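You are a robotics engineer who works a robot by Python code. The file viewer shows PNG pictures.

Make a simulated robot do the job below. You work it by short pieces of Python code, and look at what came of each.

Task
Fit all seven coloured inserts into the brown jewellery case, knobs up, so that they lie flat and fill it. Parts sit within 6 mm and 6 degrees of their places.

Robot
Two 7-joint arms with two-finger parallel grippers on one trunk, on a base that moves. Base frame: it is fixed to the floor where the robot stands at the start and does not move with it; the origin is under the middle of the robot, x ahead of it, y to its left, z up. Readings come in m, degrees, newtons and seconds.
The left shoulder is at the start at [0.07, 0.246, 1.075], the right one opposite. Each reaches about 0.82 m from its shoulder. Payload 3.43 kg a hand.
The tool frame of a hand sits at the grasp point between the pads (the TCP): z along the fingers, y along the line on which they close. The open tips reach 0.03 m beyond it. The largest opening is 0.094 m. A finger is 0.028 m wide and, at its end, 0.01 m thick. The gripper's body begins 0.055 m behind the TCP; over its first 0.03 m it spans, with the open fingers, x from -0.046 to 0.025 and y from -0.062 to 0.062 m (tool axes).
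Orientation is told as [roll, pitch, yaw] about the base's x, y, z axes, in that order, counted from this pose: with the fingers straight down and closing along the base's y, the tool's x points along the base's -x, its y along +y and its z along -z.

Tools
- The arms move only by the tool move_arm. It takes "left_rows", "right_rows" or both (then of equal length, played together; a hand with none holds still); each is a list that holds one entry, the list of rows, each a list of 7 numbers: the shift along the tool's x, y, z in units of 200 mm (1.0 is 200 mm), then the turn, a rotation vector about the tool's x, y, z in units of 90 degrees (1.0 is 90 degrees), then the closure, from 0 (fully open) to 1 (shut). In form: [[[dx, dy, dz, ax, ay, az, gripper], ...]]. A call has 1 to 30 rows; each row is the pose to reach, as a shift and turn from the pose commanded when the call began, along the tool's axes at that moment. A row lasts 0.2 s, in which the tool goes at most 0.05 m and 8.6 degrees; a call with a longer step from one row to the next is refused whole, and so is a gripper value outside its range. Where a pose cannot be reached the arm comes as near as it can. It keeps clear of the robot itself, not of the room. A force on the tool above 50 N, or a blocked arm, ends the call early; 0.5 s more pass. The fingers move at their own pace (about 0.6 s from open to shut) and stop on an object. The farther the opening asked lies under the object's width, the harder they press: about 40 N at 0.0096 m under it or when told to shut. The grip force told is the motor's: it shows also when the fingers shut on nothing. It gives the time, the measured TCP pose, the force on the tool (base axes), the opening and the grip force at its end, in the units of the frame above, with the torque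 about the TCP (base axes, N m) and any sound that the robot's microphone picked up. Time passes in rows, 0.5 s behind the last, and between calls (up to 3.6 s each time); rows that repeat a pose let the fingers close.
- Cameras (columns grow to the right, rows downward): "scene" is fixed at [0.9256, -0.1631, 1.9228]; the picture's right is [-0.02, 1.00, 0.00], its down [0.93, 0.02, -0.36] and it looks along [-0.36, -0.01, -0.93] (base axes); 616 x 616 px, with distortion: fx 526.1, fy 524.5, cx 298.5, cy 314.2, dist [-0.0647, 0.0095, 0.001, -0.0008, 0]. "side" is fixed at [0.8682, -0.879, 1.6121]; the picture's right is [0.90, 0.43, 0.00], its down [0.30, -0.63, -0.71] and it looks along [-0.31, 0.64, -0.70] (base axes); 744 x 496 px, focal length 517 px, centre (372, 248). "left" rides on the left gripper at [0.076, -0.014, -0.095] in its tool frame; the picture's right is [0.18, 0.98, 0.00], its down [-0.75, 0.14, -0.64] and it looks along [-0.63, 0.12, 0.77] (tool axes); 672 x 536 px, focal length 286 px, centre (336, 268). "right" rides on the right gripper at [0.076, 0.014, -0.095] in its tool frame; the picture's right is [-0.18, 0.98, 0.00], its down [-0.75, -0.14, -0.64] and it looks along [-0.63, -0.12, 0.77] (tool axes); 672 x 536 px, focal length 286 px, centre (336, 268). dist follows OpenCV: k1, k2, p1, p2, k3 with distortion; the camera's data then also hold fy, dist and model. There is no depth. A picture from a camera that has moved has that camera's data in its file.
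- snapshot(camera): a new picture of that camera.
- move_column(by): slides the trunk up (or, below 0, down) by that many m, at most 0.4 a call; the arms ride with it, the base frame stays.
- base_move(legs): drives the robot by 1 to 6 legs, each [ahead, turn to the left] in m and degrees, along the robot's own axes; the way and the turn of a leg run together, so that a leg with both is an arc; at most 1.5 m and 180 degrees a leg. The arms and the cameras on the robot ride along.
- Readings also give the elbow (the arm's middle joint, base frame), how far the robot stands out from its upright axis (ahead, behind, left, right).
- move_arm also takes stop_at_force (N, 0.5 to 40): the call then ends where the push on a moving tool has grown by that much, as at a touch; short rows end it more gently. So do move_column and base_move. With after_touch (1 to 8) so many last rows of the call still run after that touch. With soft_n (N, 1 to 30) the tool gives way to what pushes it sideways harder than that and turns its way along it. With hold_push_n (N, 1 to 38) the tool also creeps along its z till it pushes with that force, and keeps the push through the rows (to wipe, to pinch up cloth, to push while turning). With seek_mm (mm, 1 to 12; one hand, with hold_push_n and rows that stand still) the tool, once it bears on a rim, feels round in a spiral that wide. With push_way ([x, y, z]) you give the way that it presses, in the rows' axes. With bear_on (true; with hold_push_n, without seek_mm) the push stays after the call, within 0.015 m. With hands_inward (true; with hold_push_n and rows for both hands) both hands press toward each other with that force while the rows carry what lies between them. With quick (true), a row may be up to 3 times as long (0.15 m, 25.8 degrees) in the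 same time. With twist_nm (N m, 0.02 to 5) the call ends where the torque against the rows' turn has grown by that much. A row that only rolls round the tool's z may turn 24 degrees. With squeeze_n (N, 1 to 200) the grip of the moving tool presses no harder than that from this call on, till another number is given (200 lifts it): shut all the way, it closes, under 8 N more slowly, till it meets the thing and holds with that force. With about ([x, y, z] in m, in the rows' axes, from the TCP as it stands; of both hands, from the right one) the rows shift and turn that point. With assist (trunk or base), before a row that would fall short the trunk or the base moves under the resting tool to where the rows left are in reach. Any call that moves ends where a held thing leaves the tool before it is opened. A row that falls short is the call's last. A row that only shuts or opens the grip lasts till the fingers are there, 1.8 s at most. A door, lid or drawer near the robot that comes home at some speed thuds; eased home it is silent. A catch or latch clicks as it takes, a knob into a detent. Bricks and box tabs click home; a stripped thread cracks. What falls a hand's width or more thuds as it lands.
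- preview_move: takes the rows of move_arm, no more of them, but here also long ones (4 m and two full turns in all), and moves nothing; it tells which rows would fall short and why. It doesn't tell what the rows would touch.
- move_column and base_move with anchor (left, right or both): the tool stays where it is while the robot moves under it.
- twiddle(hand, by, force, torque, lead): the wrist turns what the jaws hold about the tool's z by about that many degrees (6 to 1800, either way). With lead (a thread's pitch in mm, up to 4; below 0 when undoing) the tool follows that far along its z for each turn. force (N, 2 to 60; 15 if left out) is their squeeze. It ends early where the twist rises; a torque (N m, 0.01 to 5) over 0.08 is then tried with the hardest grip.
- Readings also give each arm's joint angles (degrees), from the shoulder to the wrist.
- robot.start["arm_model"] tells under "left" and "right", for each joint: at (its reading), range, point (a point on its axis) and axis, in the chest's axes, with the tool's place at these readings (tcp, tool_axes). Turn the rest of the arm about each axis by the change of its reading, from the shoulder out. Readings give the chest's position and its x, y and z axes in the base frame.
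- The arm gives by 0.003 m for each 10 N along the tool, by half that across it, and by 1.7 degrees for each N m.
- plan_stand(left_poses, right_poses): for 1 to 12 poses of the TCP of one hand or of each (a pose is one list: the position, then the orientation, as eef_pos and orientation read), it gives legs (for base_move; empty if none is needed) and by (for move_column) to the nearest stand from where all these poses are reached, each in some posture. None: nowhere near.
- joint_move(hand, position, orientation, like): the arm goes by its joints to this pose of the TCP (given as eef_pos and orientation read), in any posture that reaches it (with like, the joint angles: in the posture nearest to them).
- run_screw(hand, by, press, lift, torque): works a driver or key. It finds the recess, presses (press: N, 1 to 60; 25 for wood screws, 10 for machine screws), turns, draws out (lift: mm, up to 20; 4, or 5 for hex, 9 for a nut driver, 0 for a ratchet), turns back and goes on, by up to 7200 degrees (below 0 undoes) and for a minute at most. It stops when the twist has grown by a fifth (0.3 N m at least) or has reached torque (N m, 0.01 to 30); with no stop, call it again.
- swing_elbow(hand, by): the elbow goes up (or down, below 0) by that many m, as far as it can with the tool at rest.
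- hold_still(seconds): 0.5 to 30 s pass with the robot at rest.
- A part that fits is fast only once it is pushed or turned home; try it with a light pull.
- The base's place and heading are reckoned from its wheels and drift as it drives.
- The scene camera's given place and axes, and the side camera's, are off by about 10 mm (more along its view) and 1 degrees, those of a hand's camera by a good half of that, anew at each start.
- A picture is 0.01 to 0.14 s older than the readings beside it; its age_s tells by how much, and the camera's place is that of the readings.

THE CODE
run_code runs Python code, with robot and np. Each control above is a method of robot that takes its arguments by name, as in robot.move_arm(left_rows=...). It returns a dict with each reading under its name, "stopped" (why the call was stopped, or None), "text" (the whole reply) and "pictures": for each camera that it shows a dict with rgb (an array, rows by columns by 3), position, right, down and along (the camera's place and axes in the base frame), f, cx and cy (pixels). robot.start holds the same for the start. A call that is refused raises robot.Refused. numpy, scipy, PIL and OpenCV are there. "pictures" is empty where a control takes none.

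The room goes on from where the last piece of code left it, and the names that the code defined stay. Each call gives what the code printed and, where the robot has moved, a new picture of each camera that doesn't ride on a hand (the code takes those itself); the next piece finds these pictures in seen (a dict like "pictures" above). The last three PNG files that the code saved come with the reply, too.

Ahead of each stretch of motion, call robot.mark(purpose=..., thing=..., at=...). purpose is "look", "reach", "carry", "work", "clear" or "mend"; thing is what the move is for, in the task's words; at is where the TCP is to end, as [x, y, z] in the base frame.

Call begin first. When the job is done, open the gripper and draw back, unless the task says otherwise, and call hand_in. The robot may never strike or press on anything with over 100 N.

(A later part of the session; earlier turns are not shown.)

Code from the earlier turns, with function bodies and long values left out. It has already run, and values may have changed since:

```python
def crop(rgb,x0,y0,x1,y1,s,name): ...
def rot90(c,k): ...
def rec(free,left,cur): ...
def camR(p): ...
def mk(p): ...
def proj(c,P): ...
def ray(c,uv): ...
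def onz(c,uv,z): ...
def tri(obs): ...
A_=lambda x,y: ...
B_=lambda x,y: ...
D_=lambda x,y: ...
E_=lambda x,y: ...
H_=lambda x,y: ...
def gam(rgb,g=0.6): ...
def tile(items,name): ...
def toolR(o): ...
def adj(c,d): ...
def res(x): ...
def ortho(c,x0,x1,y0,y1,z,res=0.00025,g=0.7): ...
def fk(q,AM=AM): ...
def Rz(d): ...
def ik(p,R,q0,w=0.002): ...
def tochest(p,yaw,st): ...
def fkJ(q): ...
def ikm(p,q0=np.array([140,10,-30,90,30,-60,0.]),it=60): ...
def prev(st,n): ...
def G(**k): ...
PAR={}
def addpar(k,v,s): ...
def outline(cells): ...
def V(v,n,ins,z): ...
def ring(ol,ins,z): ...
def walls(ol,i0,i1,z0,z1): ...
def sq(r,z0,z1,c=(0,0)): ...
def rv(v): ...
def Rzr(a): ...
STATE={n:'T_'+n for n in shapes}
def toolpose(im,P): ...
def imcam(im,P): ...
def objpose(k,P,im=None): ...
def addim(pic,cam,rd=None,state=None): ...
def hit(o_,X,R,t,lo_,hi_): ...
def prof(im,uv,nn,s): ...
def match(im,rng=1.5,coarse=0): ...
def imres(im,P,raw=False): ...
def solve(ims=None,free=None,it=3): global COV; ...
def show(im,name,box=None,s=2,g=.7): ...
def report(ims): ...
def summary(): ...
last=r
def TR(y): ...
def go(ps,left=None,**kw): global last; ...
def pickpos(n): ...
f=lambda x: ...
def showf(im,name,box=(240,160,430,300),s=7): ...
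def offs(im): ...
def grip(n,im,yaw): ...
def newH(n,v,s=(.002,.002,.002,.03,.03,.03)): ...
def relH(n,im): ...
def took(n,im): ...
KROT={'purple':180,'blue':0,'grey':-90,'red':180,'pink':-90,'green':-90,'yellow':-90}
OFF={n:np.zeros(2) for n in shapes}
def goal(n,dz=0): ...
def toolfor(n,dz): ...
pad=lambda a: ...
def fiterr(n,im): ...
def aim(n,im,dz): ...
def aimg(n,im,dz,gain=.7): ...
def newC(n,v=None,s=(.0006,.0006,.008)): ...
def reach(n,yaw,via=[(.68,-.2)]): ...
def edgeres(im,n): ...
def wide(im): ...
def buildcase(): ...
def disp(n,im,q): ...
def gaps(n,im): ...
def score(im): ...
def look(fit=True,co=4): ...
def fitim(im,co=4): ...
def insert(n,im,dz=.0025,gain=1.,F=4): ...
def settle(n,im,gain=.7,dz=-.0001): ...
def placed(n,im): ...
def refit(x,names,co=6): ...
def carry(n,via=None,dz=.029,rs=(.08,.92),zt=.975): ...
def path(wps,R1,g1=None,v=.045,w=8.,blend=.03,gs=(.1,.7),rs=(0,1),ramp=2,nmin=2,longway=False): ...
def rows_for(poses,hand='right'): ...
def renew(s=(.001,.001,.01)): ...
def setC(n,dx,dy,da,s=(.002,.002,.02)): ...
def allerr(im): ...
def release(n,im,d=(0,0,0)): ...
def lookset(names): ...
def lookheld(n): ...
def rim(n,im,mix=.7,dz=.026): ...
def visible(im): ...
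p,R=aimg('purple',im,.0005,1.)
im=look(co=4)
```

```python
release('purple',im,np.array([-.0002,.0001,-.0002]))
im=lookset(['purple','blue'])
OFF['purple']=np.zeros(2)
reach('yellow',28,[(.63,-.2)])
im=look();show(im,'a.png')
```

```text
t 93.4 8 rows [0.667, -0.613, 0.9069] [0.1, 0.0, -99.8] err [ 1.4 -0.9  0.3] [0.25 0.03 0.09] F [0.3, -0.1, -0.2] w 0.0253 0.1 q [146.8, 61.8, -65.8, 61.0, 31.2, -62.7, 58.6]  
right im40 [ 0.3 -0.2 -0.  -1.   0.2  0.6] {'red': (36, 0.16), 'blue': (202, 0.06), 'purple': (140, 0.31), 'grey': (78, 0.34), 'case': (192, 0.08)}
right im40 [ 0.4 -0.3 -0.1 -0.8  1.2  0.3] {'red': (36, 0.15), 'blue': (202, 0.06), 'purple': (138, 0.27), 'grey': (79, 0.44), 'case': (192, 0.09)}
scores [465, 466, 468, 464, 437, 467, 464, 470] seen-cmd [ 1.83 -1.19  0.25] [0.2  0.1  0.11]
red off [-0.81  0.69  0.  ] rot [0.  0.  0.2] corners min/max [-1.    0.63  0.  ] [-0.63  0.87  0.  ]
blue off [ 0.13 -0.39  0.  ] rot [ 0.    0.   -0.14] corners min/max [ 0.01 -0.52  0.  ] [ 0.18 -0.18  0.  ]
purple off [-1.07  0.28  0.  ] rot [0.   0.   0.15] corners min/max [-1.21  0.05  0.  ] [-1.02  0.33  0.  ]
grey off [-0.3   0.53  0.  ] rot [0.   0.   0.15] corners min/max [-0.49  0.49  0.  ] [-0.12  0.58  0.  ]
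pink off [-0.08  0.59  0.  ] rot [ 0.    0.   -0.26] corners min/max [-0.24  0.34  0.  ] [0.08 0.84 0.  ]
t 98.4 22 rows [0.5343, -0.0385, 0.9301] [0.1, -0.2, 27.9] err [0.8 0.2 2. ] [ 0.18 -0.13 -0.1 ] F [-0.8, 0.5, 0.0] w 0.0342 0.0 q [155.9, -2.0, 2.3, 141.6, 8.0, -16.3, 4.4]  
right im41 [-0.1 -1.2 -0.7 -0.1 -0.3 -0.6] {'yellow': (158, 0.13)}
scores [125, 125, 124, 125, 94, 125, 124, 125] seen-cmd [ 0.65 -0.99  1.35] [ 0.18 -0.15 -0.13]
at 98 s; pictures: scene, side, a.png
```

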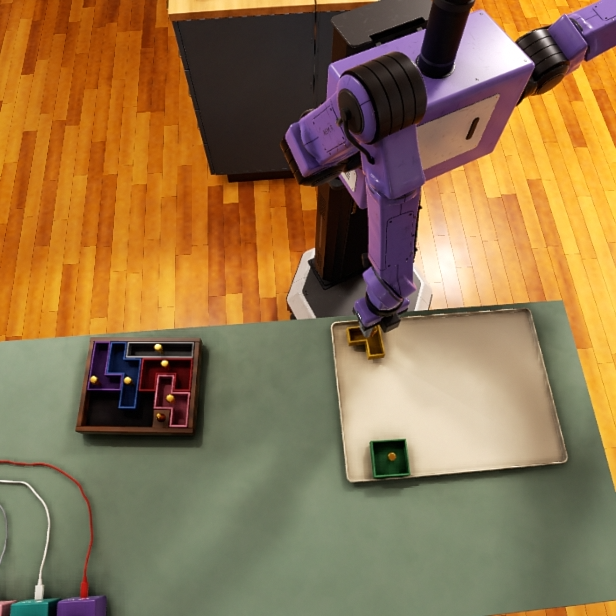

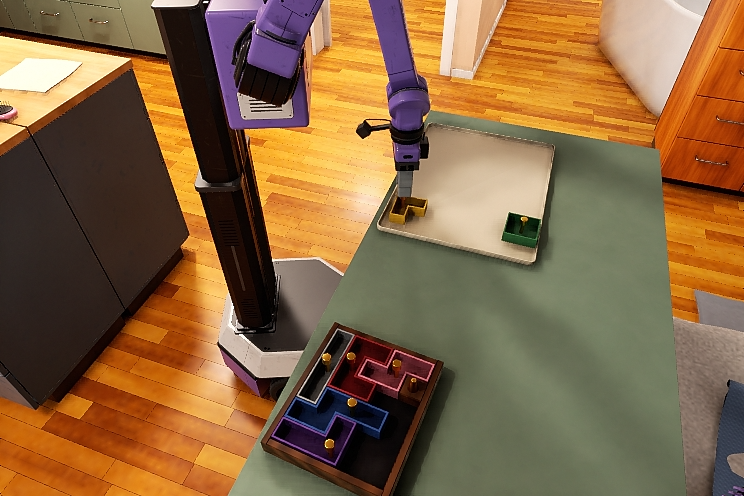

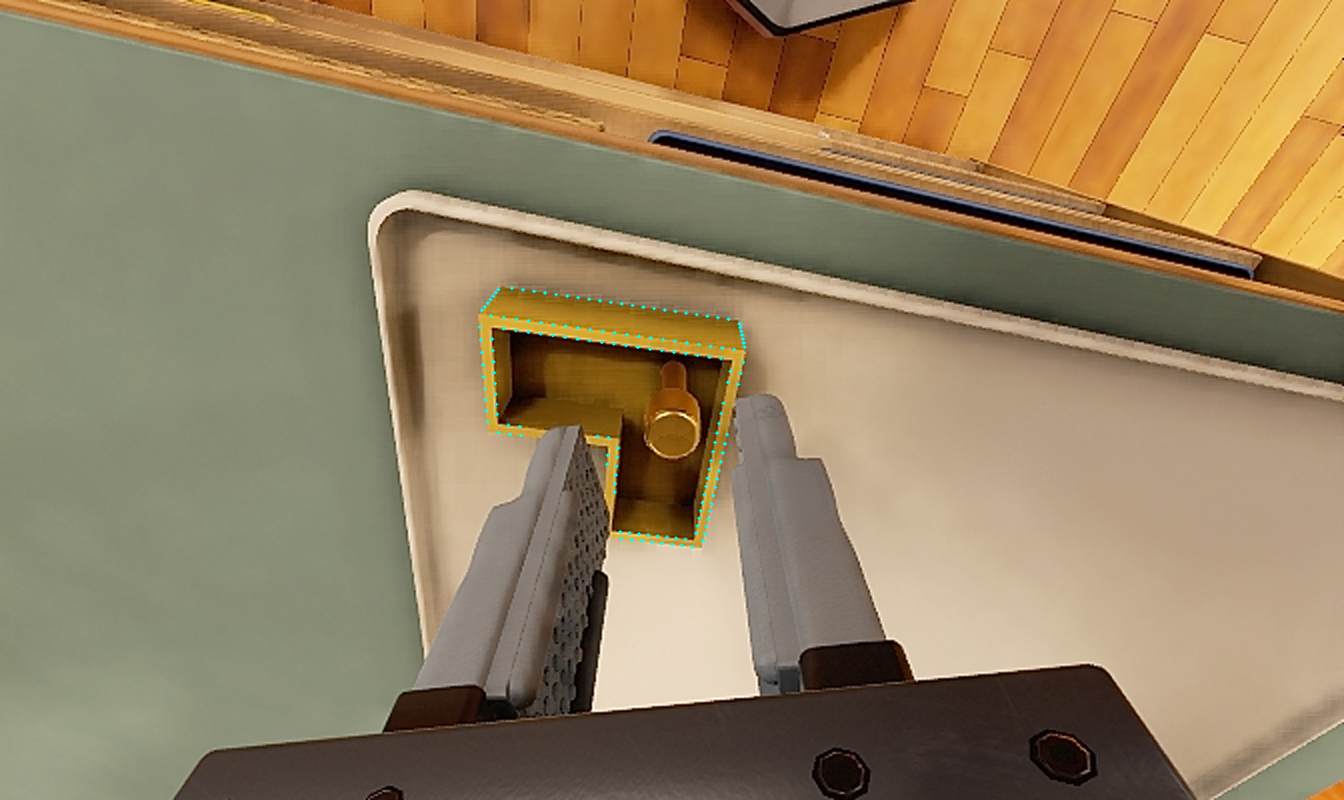

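```python
grip('yellow',im,28)
im=lookheld('yellow');show(im,'b.png',(180,100,480,340),4)
assert .011<last['right_grip_width']<.017
OFF['yellow']=np.array([.0002,0]);BIAS=np.array([.0011,-.0002,.0005])
carry('yellow',(.63,-.2),dz=.034,zt=.985)
im=look(co=5);allerr(im);gaps('yellow',im);show(im,'a.png',g=.55)
```

```text
t 100.9 7 rows [0.5339, -0.0387, 0.8997] [-0.1, -0.2, 28.2] err [ 1.  -1.1  0.9] [ 0.18 -0.37  0.07] F [-0.5, -0.4, -1.0] w 0.0132 40.2 q [148.8, -2.3, 2.5, 139.9, 6.5, -10.1, 2.8]  
right im42 [ 0.   0.   0.1 -0.2 -0.2  0. ] {'yellow': (97, 0.15)}
[33, 32, 71, 71, 71, 42, 41] H21_yellow [ -0.35   0.45 -56.92] [-18.9    0.47   0.71]
t 104.8 17 rows [0.7371, -0.5042, 0.9425] [-0.4, -0.5, -69.7] err [ 0.8 -1.3  1.3] [ 0.22  0.01 -0.24] F [0.6, -0.1, -1.2] w 0.0132 39.7 q [141.3, 45.3, -55.1, 73.6, 29.9, -59.6, 40.1]  
right im43 [ 0.6  1.  -0.5 -0.3 -2.5  1.2] {'yellow': (98, 0.13), 'red': (152, 0.07), 'blue': (167, 0.14), 'purple': (150, 0.25), 'grey': (118, 0.38), 'pink': (156, 0.14), 'case': (259, 0.18)}
scores [778, 711, 704, 563, 779, 485, 373, 780] seen-cmd [ 1.4  -0.24  0.83] [ 0.2  -0.13 -0.17]
yellow off [ 0.61  0.33 34.5 ] rot [ 0.21 -0.05 -0.14] corners min/max [ 0.48  0.29 34.29] [ 0.65  0.46 34.58]
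red off [-0.85  0.67  0.  ] rot [0.   0.   0.28] corners min/max [-1.11  0.59  0.  ] [-0.58  0.94  0.  ]
blue off [ 0.11 -0.33  0.  ] rot [ 0.    0.   -0.06] corners min/max [ 0.05 -0.39  0.  ] [ 0.13 -0.23  0.  ]
purple off [-0.9   0.25  0.  ] rot [0.   0.   0.24] corners min/max [-1.12 -0.12  0.  ] [-0.82  0.32  0.  ]
grey off [-0.29  0.58  0.  ] rot [0.   0.   0.15] corners min/max [-0.48  0.53  0.  ] [-0.1   0.63  0.  ]
pink off [0.06 0.7  0.  ] rot [ 0.    0.   -0.23] corners min/max [-0.08  0.48  0.  ] [0.2  0.91 0.  ]
gaps {'+x wall': 0.33, '+y block': 0.76, '+y pink': 1.45, '-x blue': 1.57, '-x red': 2.34, '-y blue': 1.96}
at 105 s; pictures: scene, side, b.png, a.png
```

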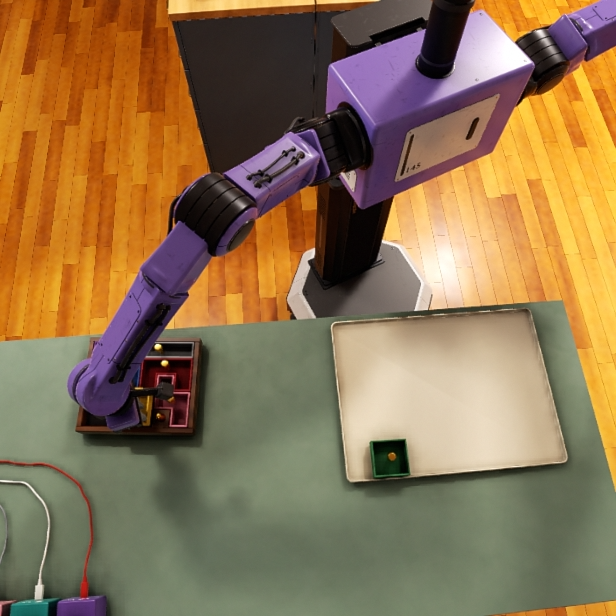

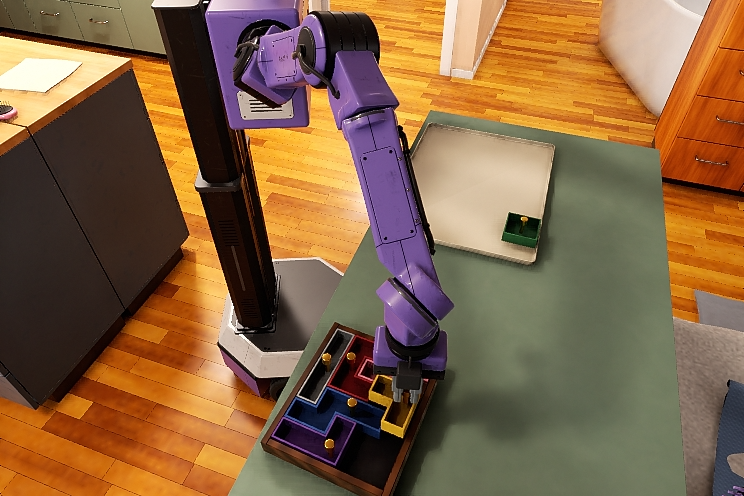

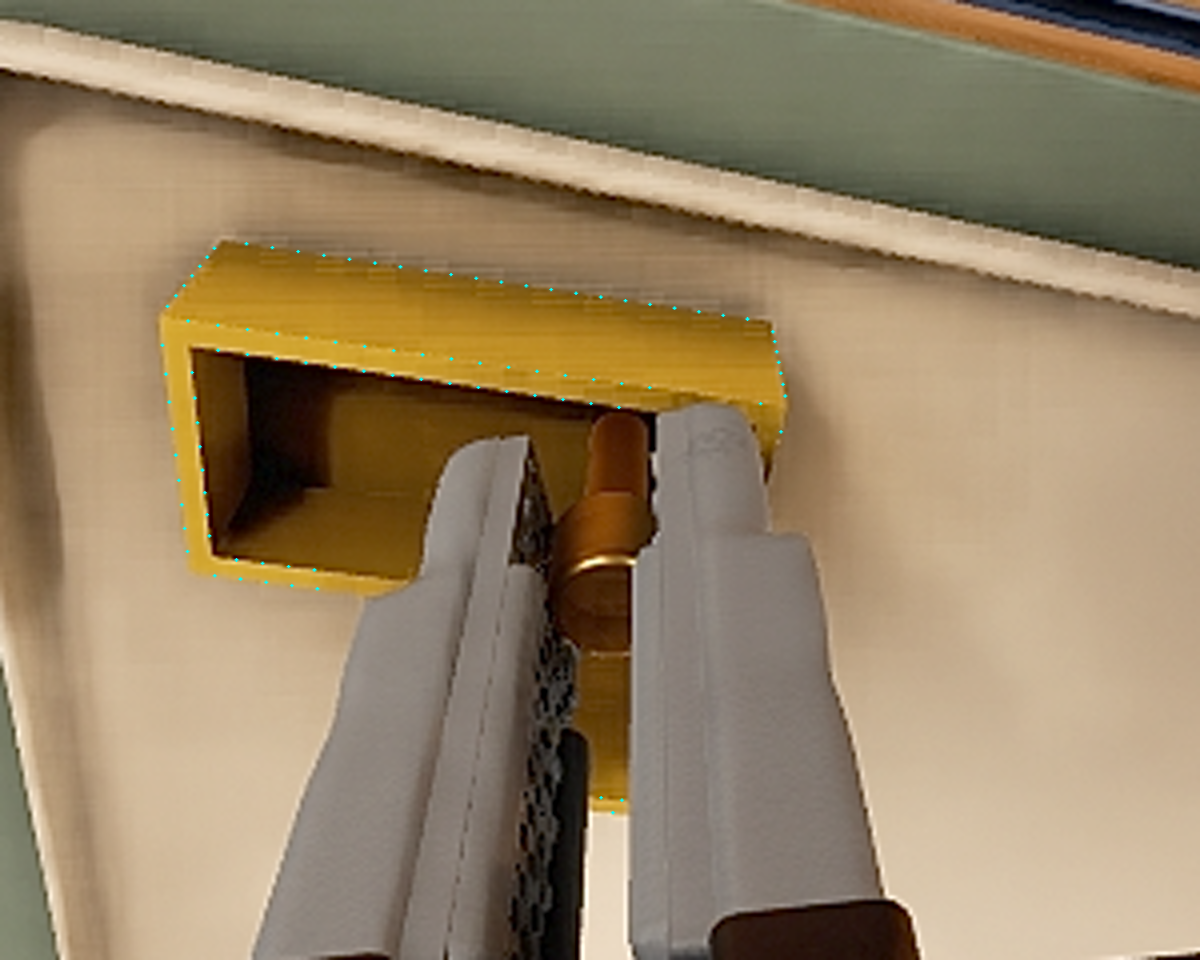

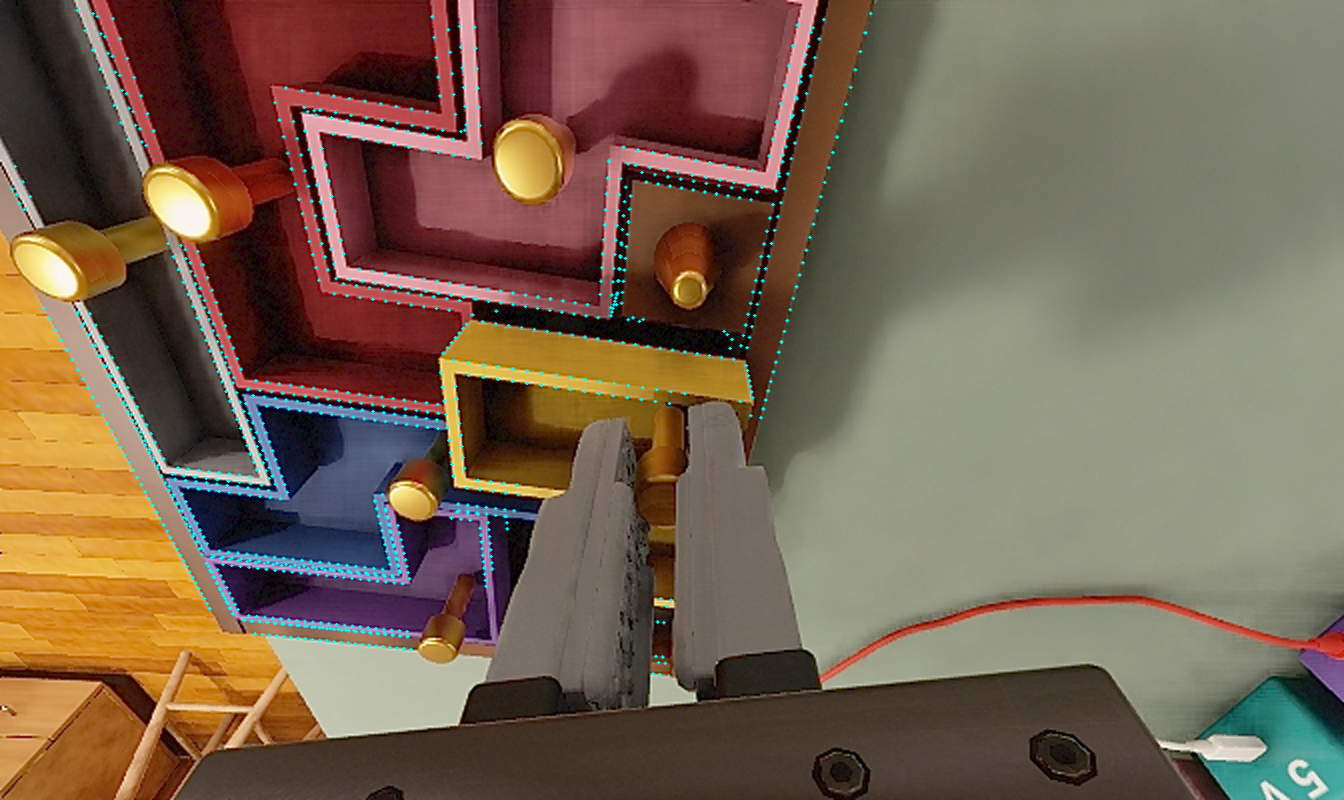

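```python
OFF['yellow']=np.array([0.,0.]);BIAS=np.array([.0017,-.0003,.0008])
im=rim('yellow',im,mix=.5)
gp=gaps('yellow',im)
if min(gp.values())>-.6:
    im=insert('yellow',im,dz=.001,gain=.7);allerr(im)
show(im,'a.png',g=.55)
```

```text
t 105.8 3 rows [0.7373, -0.5026, 0.9336] [-0.4, -0.8, -69.2] err [1.7 0.4 0.9] [ 0.06 -0.09  0.19] F [0.0, -0.8, -1.0] w 0.0132 40.2 q [140.3, 45.7, -54.3, 73.9, 29.3, -57.9, 39.2]  
right im44 [-0.1 -0.3 -0.1 -3.4 -1.   2.4] {'yellow': (98, 0.14), 'red': (148, 0.08), 'blue': (166, 0.11), 'purple': (146, 0.24), 'grey': (109, 0.39), 'pink': (158, 0.12), 'case': (249, 0.16)}
scores [778, 778, 777, 777, 531, 778, 777, 778] seen-cmd [1.68 0.13 0.76] [-0.13 -0.14  0.33]
yellow off [ 0.2   0.14 25.98] rot [-0.29 -0.1   0.45] corners min/max [ 0.07 -0.28 25.8 ] [ 0.63  0.28 26.28]
gaps {'+x wall': 0.36, '+y block': 0.86, '+y pink': 1.82, '-x blue': 1.4, '-x red': 2.02, '-y blue': 1.29}
gaps {'+x wall': 0.36, '+y block': 0.86, '+y pink': 1.82, '-x blue': 1.4, '-x red': 2.02, '-y blue': 1.29}
t 107.6 7 rows [0.7378, -0.504, 0.9073] [-0.4, -0.4, -69.7] err [ 2.3 -0.7 -0.4] [ 0.23 -0.02  0.01] F [0.1, -0.3, -0.3] w 0.0132 39.6 q [137.2, 48.7, -51.4, 72.0, 29.0, -56.2, 39.0]  
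right im45 [-0.7 -0.3  1.1  0.4 -0.   1.4] {'yellow': (68, 0.21), 'red': (155, 0.09), 'blue': (175, 0.13), 'purple': (132, 0.2), 'grey': (84, 0.41), 'pink': (148, 0.1), 'case': (206, 0.15)}
scores [699, 693, 457, 700, 243, 694, 698, 280] seen-cmd [ 1.56 -0.94  0.63] [ 0.26 -0.02  0.09]
yellow off [-0.24 -0.67  0.9 ] rot [ 0.13  0.09 -0.06] corners min/max [-0.3  -0.69  0.75] [-0.22 -0.61  1.02]
gaps {'+x wall': 1.21, '+y block': 1.8, '+y pink': 2.45, '-x blue': 0.88, '-x red': 1.59, '-y blue': 0.95}
yellow off [-0.24 -0.67  0.9 ] rot [ 0.13  0.09 -0.06] corners min/max [-0.3  -0.69  0.75] [-0.22 -0.61  1.02]
red off [-0.88  0.69  0.  ] rot [0.   0.   0.25] corners min/max [-1.12  0.61  0.  ] [-0.65  0.92  0.  ]
blue off [ 0.03 -0.34  0.  ] rot [ 0.   0.  -0.1] corners min/max [-0.06 -0.43  0.  ] [ 0.06 -0.18  0.  ]
purple off [-1.03  0.34  0.  ] rot [0.   0.   0.26] corners min/max [-1.27 -0.07  0.  ] [-0.95  0.42  0.  ]
grey off [-0.34  0.61  0.  ] rot [0.   0.   0.16] corners min/max [-0.54  0.56  0.  ] [-0.15  0.66  0.  ]
pink off [0.04 0.68 0.  ] rot [ 0.    0.   -0.25] corners min/max [-0.11  0.45  0.  ] [0.2  0.92 0.  ]
at 108 s; pictures: scene, side, a.png
```

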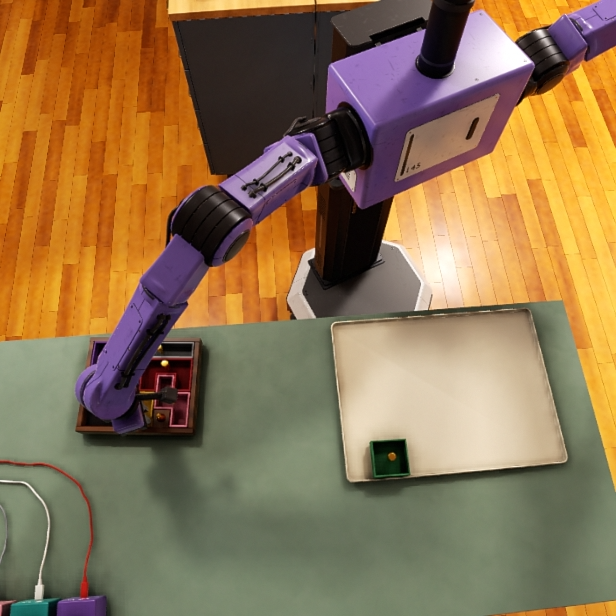

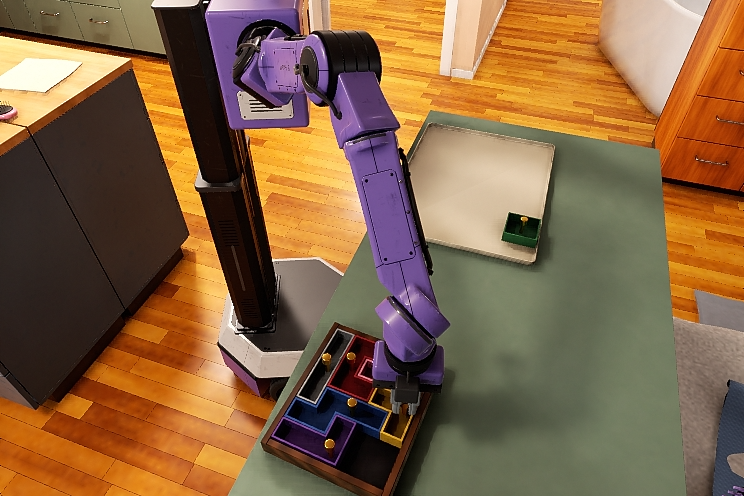

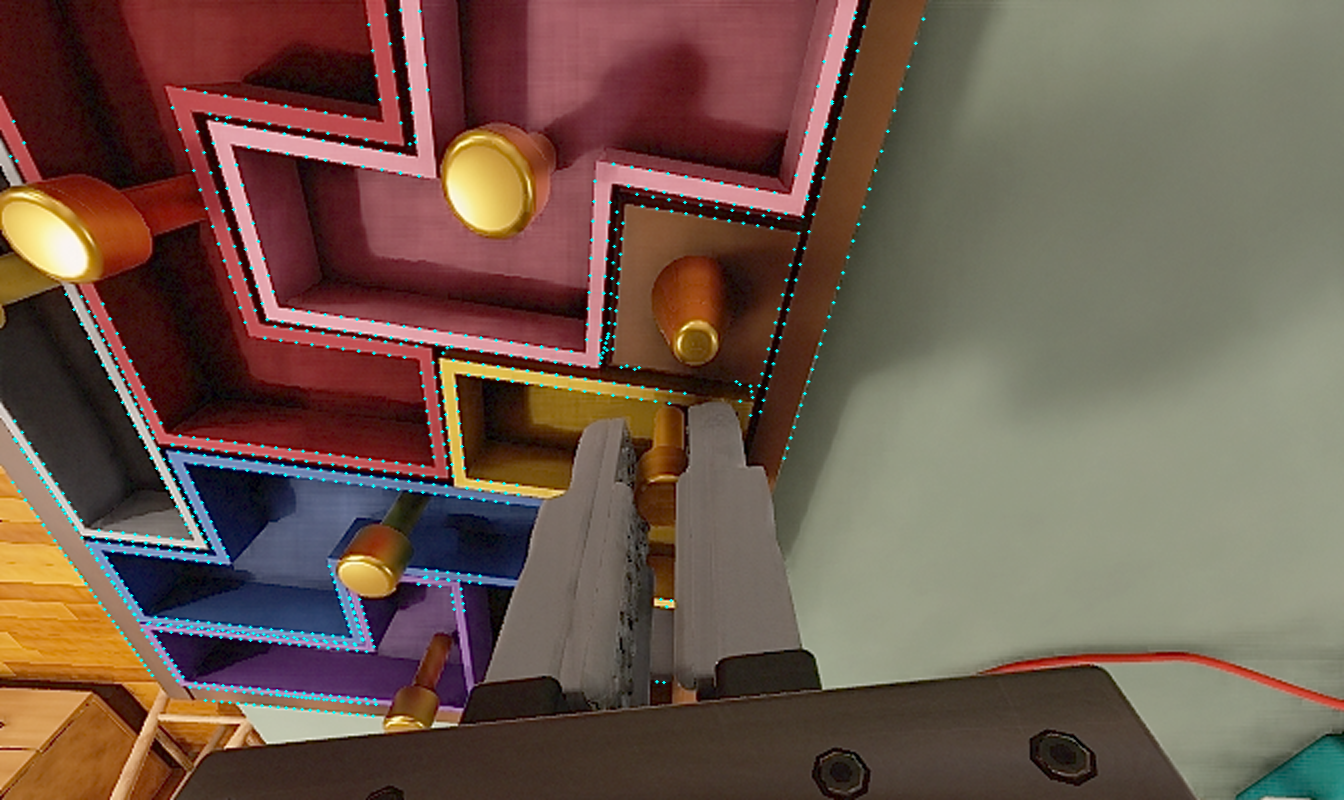

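```python
release('yellow',im,np.array([.0002,.0009,-.0008]))
im=lookset(['yellow'])
KROT['green']=0
reach('green',-45,[])
im=look();show(im,'a.png')
```

```text
t 109.6 8 rows [0.7374, -0.5035, 0.9069] [-0.4, -0.4, -69.7] err [ 1.7 -1.1 -0. ] [ 0.23 -0.02  0.01] F [0.2, 0.4, -0.3] w 0.0255 0.1 q [136.9, 48.7, -51.2, 71.9, 29.0, -56.2, 39.2]  
right im46 [ 0.3  0.   0.2  0.3 -0.5  1.6] {'yellow': (79, 0.21), 'red': (156, 0.1), 'blue': (168, 0.13), 'purple': (121, 0.22), 'grey': (82, 0.4), 'pink': (148, 0.12), 'case': (243, 0.17)}
right im46 [ 0.2  0.   0.3  0.2 -1.1  0.6] {'yellow': (79, 0.21), 'red': (156, 0.1), 'blue': (168, 0.11), 'purple': (121, 0.16), 'grey': (82, 0.42), 'pink': (149, 0.11), 'case': (250, 0.16)}
scores [744, 741, 743, 738, 741, 723, 738, 744] seen-cmd [ 1.93 -1.06  0.29] [ 0.24 -0.09  0.04]
yellow off [0.2  0.09 0.  ] rot [ 0.    0.   -0.08] corners min/max [0.12 0.06 0.  ] [0.22 0.16 0.  ]
red off [-0.94  0.81  0.  ] rot [0.   0.   0.17] corners min/max [-1.1   0.76  0.  ] [-0.78  0.97  0.  ]
blue off [-0.15 -0.28  0.  ] rot [ 0.    0.   -0.18] corners min/max [-0.32 -0.45  0.  ] [-0.1 -0.   0. ]
purple off [-1.41  0.47  0.  ] rot [0.   0.   0.26] corners min/max [-1.65  0.07  0.  ] [-1.33  0.55  0.  ]
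grey off [-0.5   0.76  0.  ] rot [0.   0.   0.15] corners min/max [-0.68  0.72  0.  ] [-0.31  0.81  0.  ]
pink off [0.02 0.71 0.  ] rot [ 0.    0.   -0.33] corners min/max [-0.18  0.4   0.  ] [0.22 1.01 0.  ]
t 113.2 16 rows [0.7985, -0.0048, 0.9298] [-0.2, -0.1, -45.0] err [1.6 2.  1.7] [-0.21  0.07 -0.  ] F [-0.5, -0.1, -0.2] w 0.0325 0.0 q [125.0, -2.2, -16.4, 80.8, 34.5, -55.2, 67.1]  
right im47 [-0.6 -1.4  1.   0.9  0.4  0.2] {'green': (150, 0.24)}
scores [91, 46, 35, 47, 65, 91, 91, 65] seen-cmd [1.01 0.64 2.68] [-0.16  0.09  0.01]
at 113 s; pictures: scene, side, a.png
```

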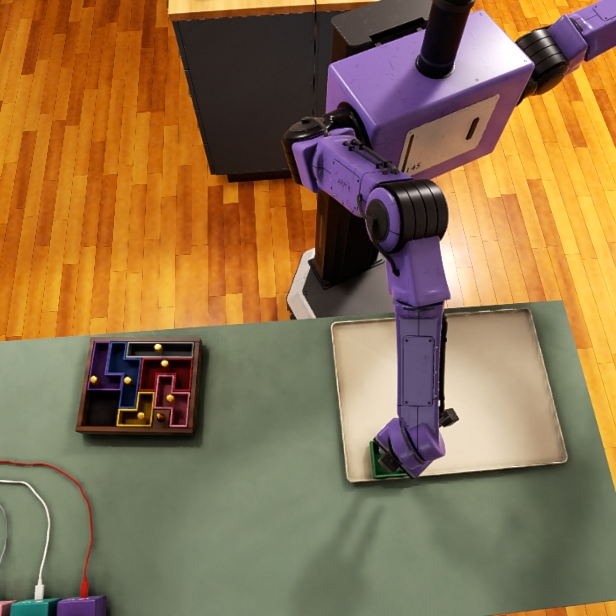

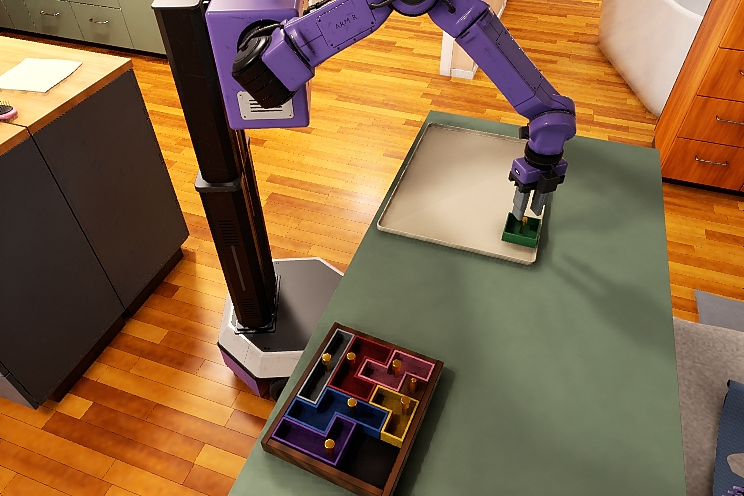

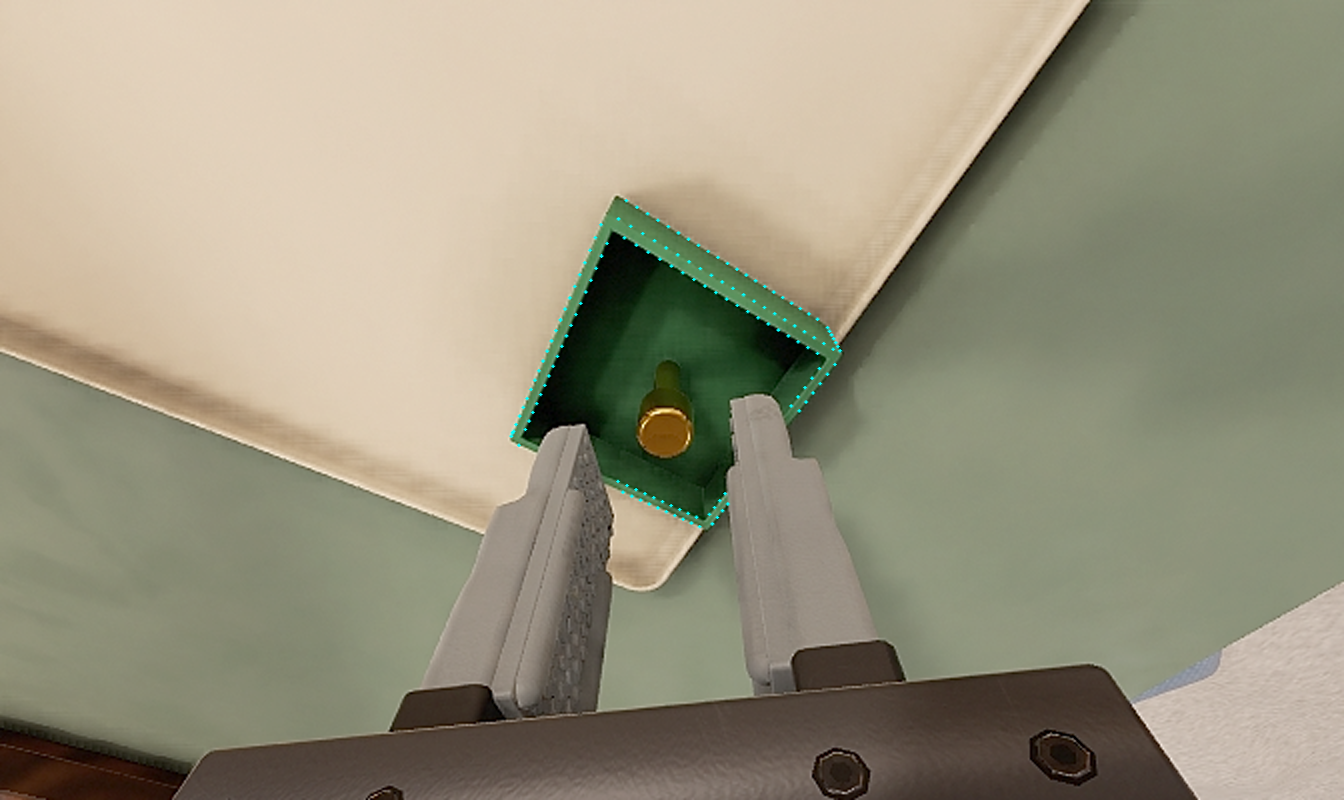

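```python
grip('green',im,-45)
im=lookheld('green');show(im,'b.png',(200,80,480,320),4)
assert .011<last['right_grip_width']<.017
OFF['green']=np.array([-.0003,-.0004]);BIAS=np.array([.0012,-.0003,.0005])
carry('green',None,dz=.034,zt=.985)
im=look(co=5);allerr(im);gaps('green',im);show(im,'a.png',g=.55)
```

```text
t 115.9 7 rows [0.7978, -0.0065, 0.8983] [0.1, 0.1, -44.7] err [1.8 0.8 0.9] [-0.02  0.09  0.31] F [0.1, -0.5, 0.5] w 0.0131 40.5 q [121.1, -1.2, -15.7, 79.8, 34.2, -51.5, 65.2]  
right im48 [ 0.  -0.   0.5  0.3  0.2 -0. ] {'green': (131, 0.21)}
[36, 78, 80, 80, 80, 71, 71] H24_green [-6.400e-01  4.000e-02 -5.618e+01] [50.4  -0.17 -0.32]
t 120.1 18 rows [0.722, -0.5941, 0.9411] [0.2, 0.2, -48.6] err [1.1 0.8 0.7] [-0.07 -0.1   0.16] F [-0.1, 0.0, -0.6] w 0.0131 39.8 q [146.6, 62.6, -55.7, 52.0, 22.4, -71.7, 21.3]  
right im49 [-0.2 -0.4 -0.2 -0.4  0.5 -0.6] {'yellow': (103, 0.15), 'blue': (159, 0.08), 'green': (131, 0.19), 'purple': (170, 0.24), 'case': (162, 0.12)}
scores [556, 556, 447, 555, 459, 556, 555, 557] seen-cmd [0.91 0.4  0.57] [-0.09 -0.07  0.13]
yellow off [0.37 0.07 0.  ] rot [ 0.    0.   -0.05] corners min/max [0.33 0.05 0.  ] [0.39 0.11 0.  ]
red off [-0.93  0.8   0.  ] rot [0.   0.   0.17] corners min/max [-1.09  0.75  0.  ] [-0.77  0.96  0.  ]
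blue off [ 0.02 -0.35  0.  ] rot [ 0.    0.   -0.17] corners min/max [-0.14 -0.52  0.  ] [ 0.08 -0.08  0.  ]
green off [-0.45  0.26 34.31] rot [ 0.09 -0.46  0.11] corners min/max [-0.52  0.19 33.98] [-0.38  0.32 34.64]
purple off [-1.26  0.35  0.  ] rot [0.   0.   0.09] corners min/max [-1.35  0.21  0.  ] [-1.24  0.38  0.  ]
grey off [-0.53  0.76  0.  ] rot [0.   0.   0.18] corners min/max [-0.75  0.7   0.  ] [-0.3   0.81  0.  ]
pink off [0.03 0.7  0.  ] rot [ 0.    0.   -0.33] corners min/max [-0.18  0.39  0.  ] [0.23 1.   0.  ]
gaps {'+x wall': 1.37, '+y blue': 0.43, '+y yellow': 0.93, '-x purple': 2.03, '-y wall': 1.17}
at 120 s; pictures: scene, side, b.png, a.png
```

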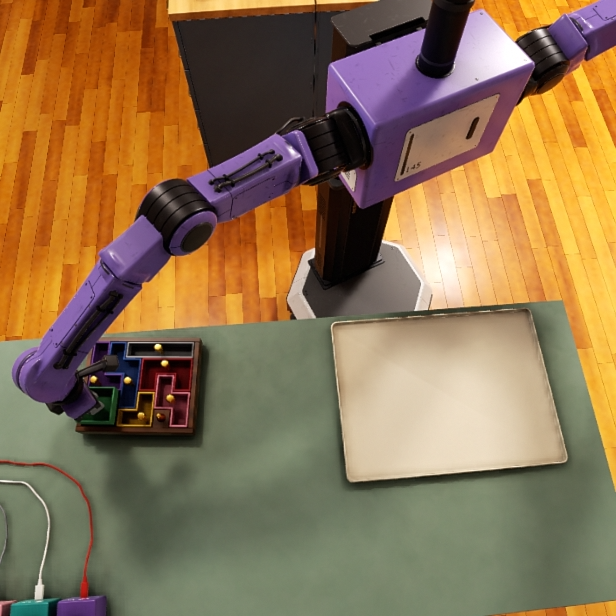

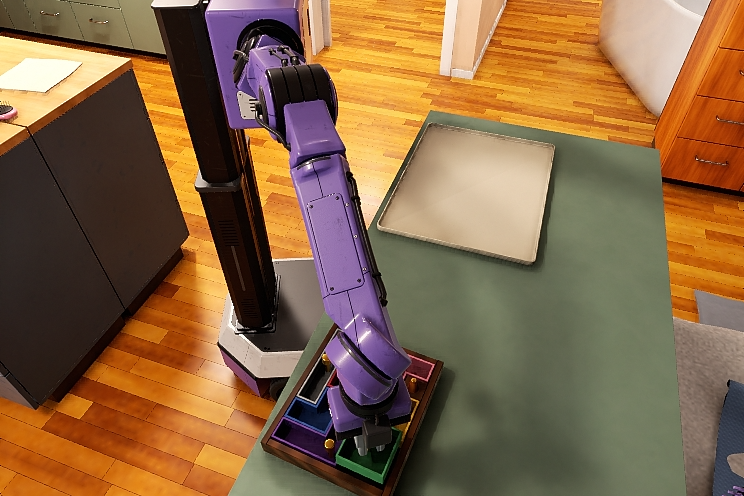

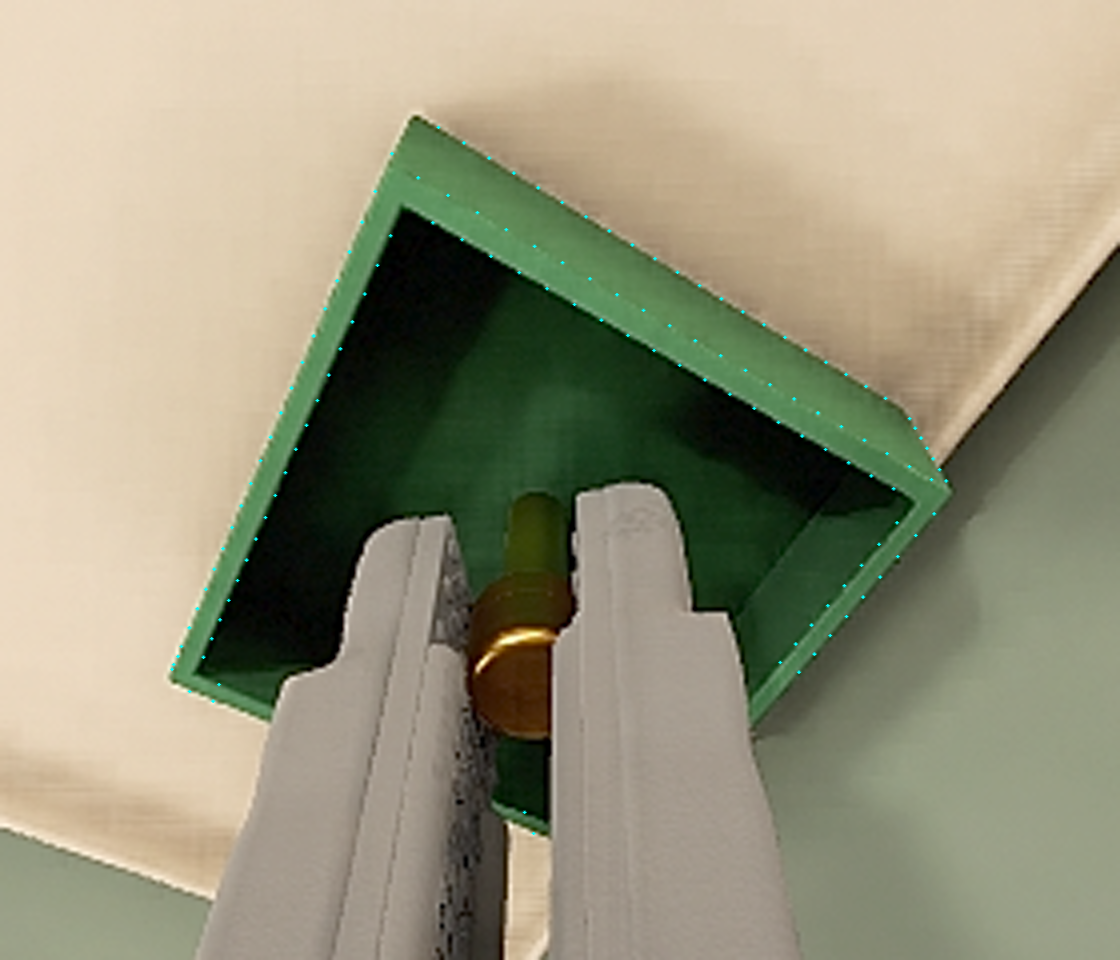

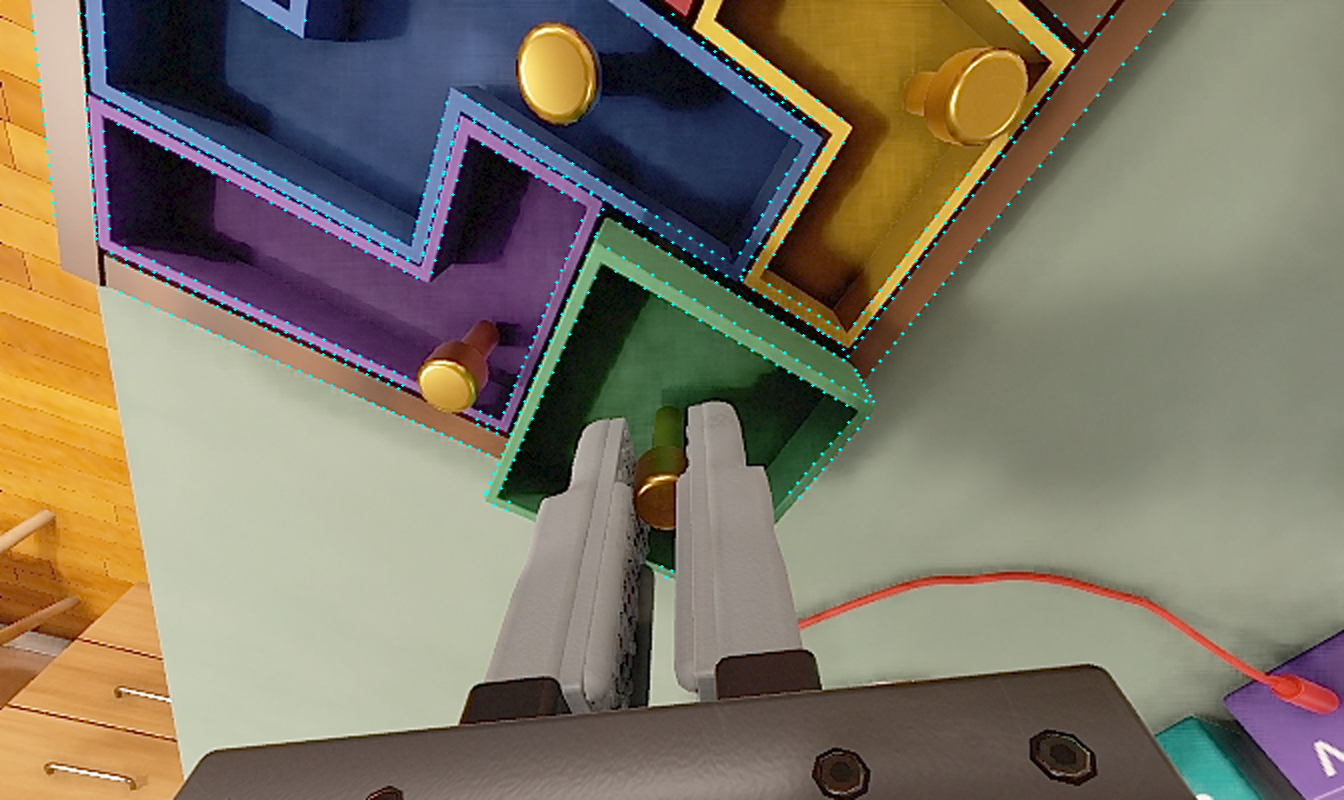

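```python
OFF['green']=np.array([-.0005,-.0003]);BIAS=np.array([.0016,.0003,.0008])
im=rim('green',im,mix=.5)
gp=gaps('green',im)
if min(v for k,v in gp.items() if 'wall' not in k)>-.3 and min(gp.values())>-.8:
    im=insert('green',im,dz=.001,gain=.7);allerr(im)
show(im,'a.png',g=.55)
```

```text
t 121.0 3 rows [0.7224, -0.5949, 0.9328] [0.1, 0.2, -48.6] err [1.5 0.4 0.9] [-0.01 -0.46  0.22] F [-0.2, -0.3, 0.1] w 0.0131 39.9 q [145.4, 63.5, -54.3, 51.4, 22.0, -71.1, 21.3]  
right im50 [-0.   0.   0.4  0.7  0.6 -0.5] {'yellow': (100, 0.16), 'blue': (153, 0.1), 'green': (132, 0.19), 'purple': (195, 0.23), 'case': (151, 0.12)}
scores [551, 551, 551, 553, 551, 550, 551, 551] seen-cmd [1.44 0.43 1.3 ] [ 0.03 -0.43  0.19]
green off [ 0.58  0.15 26.65] rot [ 0.09 -0.43  0.12] corners min/max [ 0.51  0.08 26.34] [ 0.65  0.22 26.96]
gaps {'+x wall': 0.83, '+y blue': 0.85, '+y yellow': 1.33, '-x purple': 2.55, '-y wall': 0.76}
gaps {'+x wall': 0.83, '+y blue': 0.85, '+y yellow': 1.33, '-x purple': 2.55, '-y wall': 0.76}
t 122.8 7 rows [0.723, -0.5964, 0.9066] [-0.3, 0.6, -48.6] err [ 2.2 -1.   0.3] [ 0.09 -0.19  0.3 ] F [0.3, 0.4, -0.2] w 0.0131 40.6 q [140.0, 66.9, -48.3, 48.3, 19.9, -70.3, 22.0]  
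right im51 [-0.1  0.5  0.7  0.3  1.  -0.8] {'yellow': (89, 0.18), 'blue': (139, 0.08), 'green': (107, 0.22), 'purple': (176, 0.29), 'case': (143, 0.09)}
scores [484, 483, 475, 484, 484, 356, 486, 483] seen-cmd [ 2.02 -0.53  0.97] [ 0.1  -0.13  0.26]
green off [ 0.36 -0.78  0.67] rot [0.16 0.39 0.13] corners min/max [ 0.28 -0.86  0.33] [ 0.45 -0.69  1.01]
gaps {'+x wall': 1.04, '+y blue': 1.79, '+y yellow': 2.24, '-x purple': 2.32, '-y wall': -0.18}
yellow off [0.37 0.06 0.  ] rot [ 0.    0.   -0.06] corners min/max [0.32 0.04 0.  ] [0.38 0.11 0.  ]
red off [-0.93  0.81  0.  ] rot [0.   0.   0.17] corners min/max [-1.09  0.76  0.  ] [-0.77  0.97  0.  ]
blue off [ 0.06 -0.33  0.  ] rot [ 0.    0.   -0.18] corners min/max [-0.1 -0.5  0. ] [ 0.12 -0.05  0.  ]
green off [-0.14 -1.08  0.67] rot [0.16 0.39 0.13] corners min/max [-0.22 -1.16  0.33] [-0.05 -0.99  1.01]
purple off [-1.26  0.38  0.  ] rot [0.   0.   0.07] corners min/max [-1.33  0.26  0.  ] [-1.23  0.4   0.  ]
grey off [-0.52  0.77  0.  ] rot [0.   0.   0.18] corners min/max [-0.75  0.71  0.  ] [-0.3   0.82  0.  ]
pink off [0.02 0.7  0.  ] rot [ 0.    0.   -0.33] corners min/max [-0.18  0.39  0.  ] [0.23 1.01 0.  ]
at 123 s; pictures: scene, side, a.png
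```

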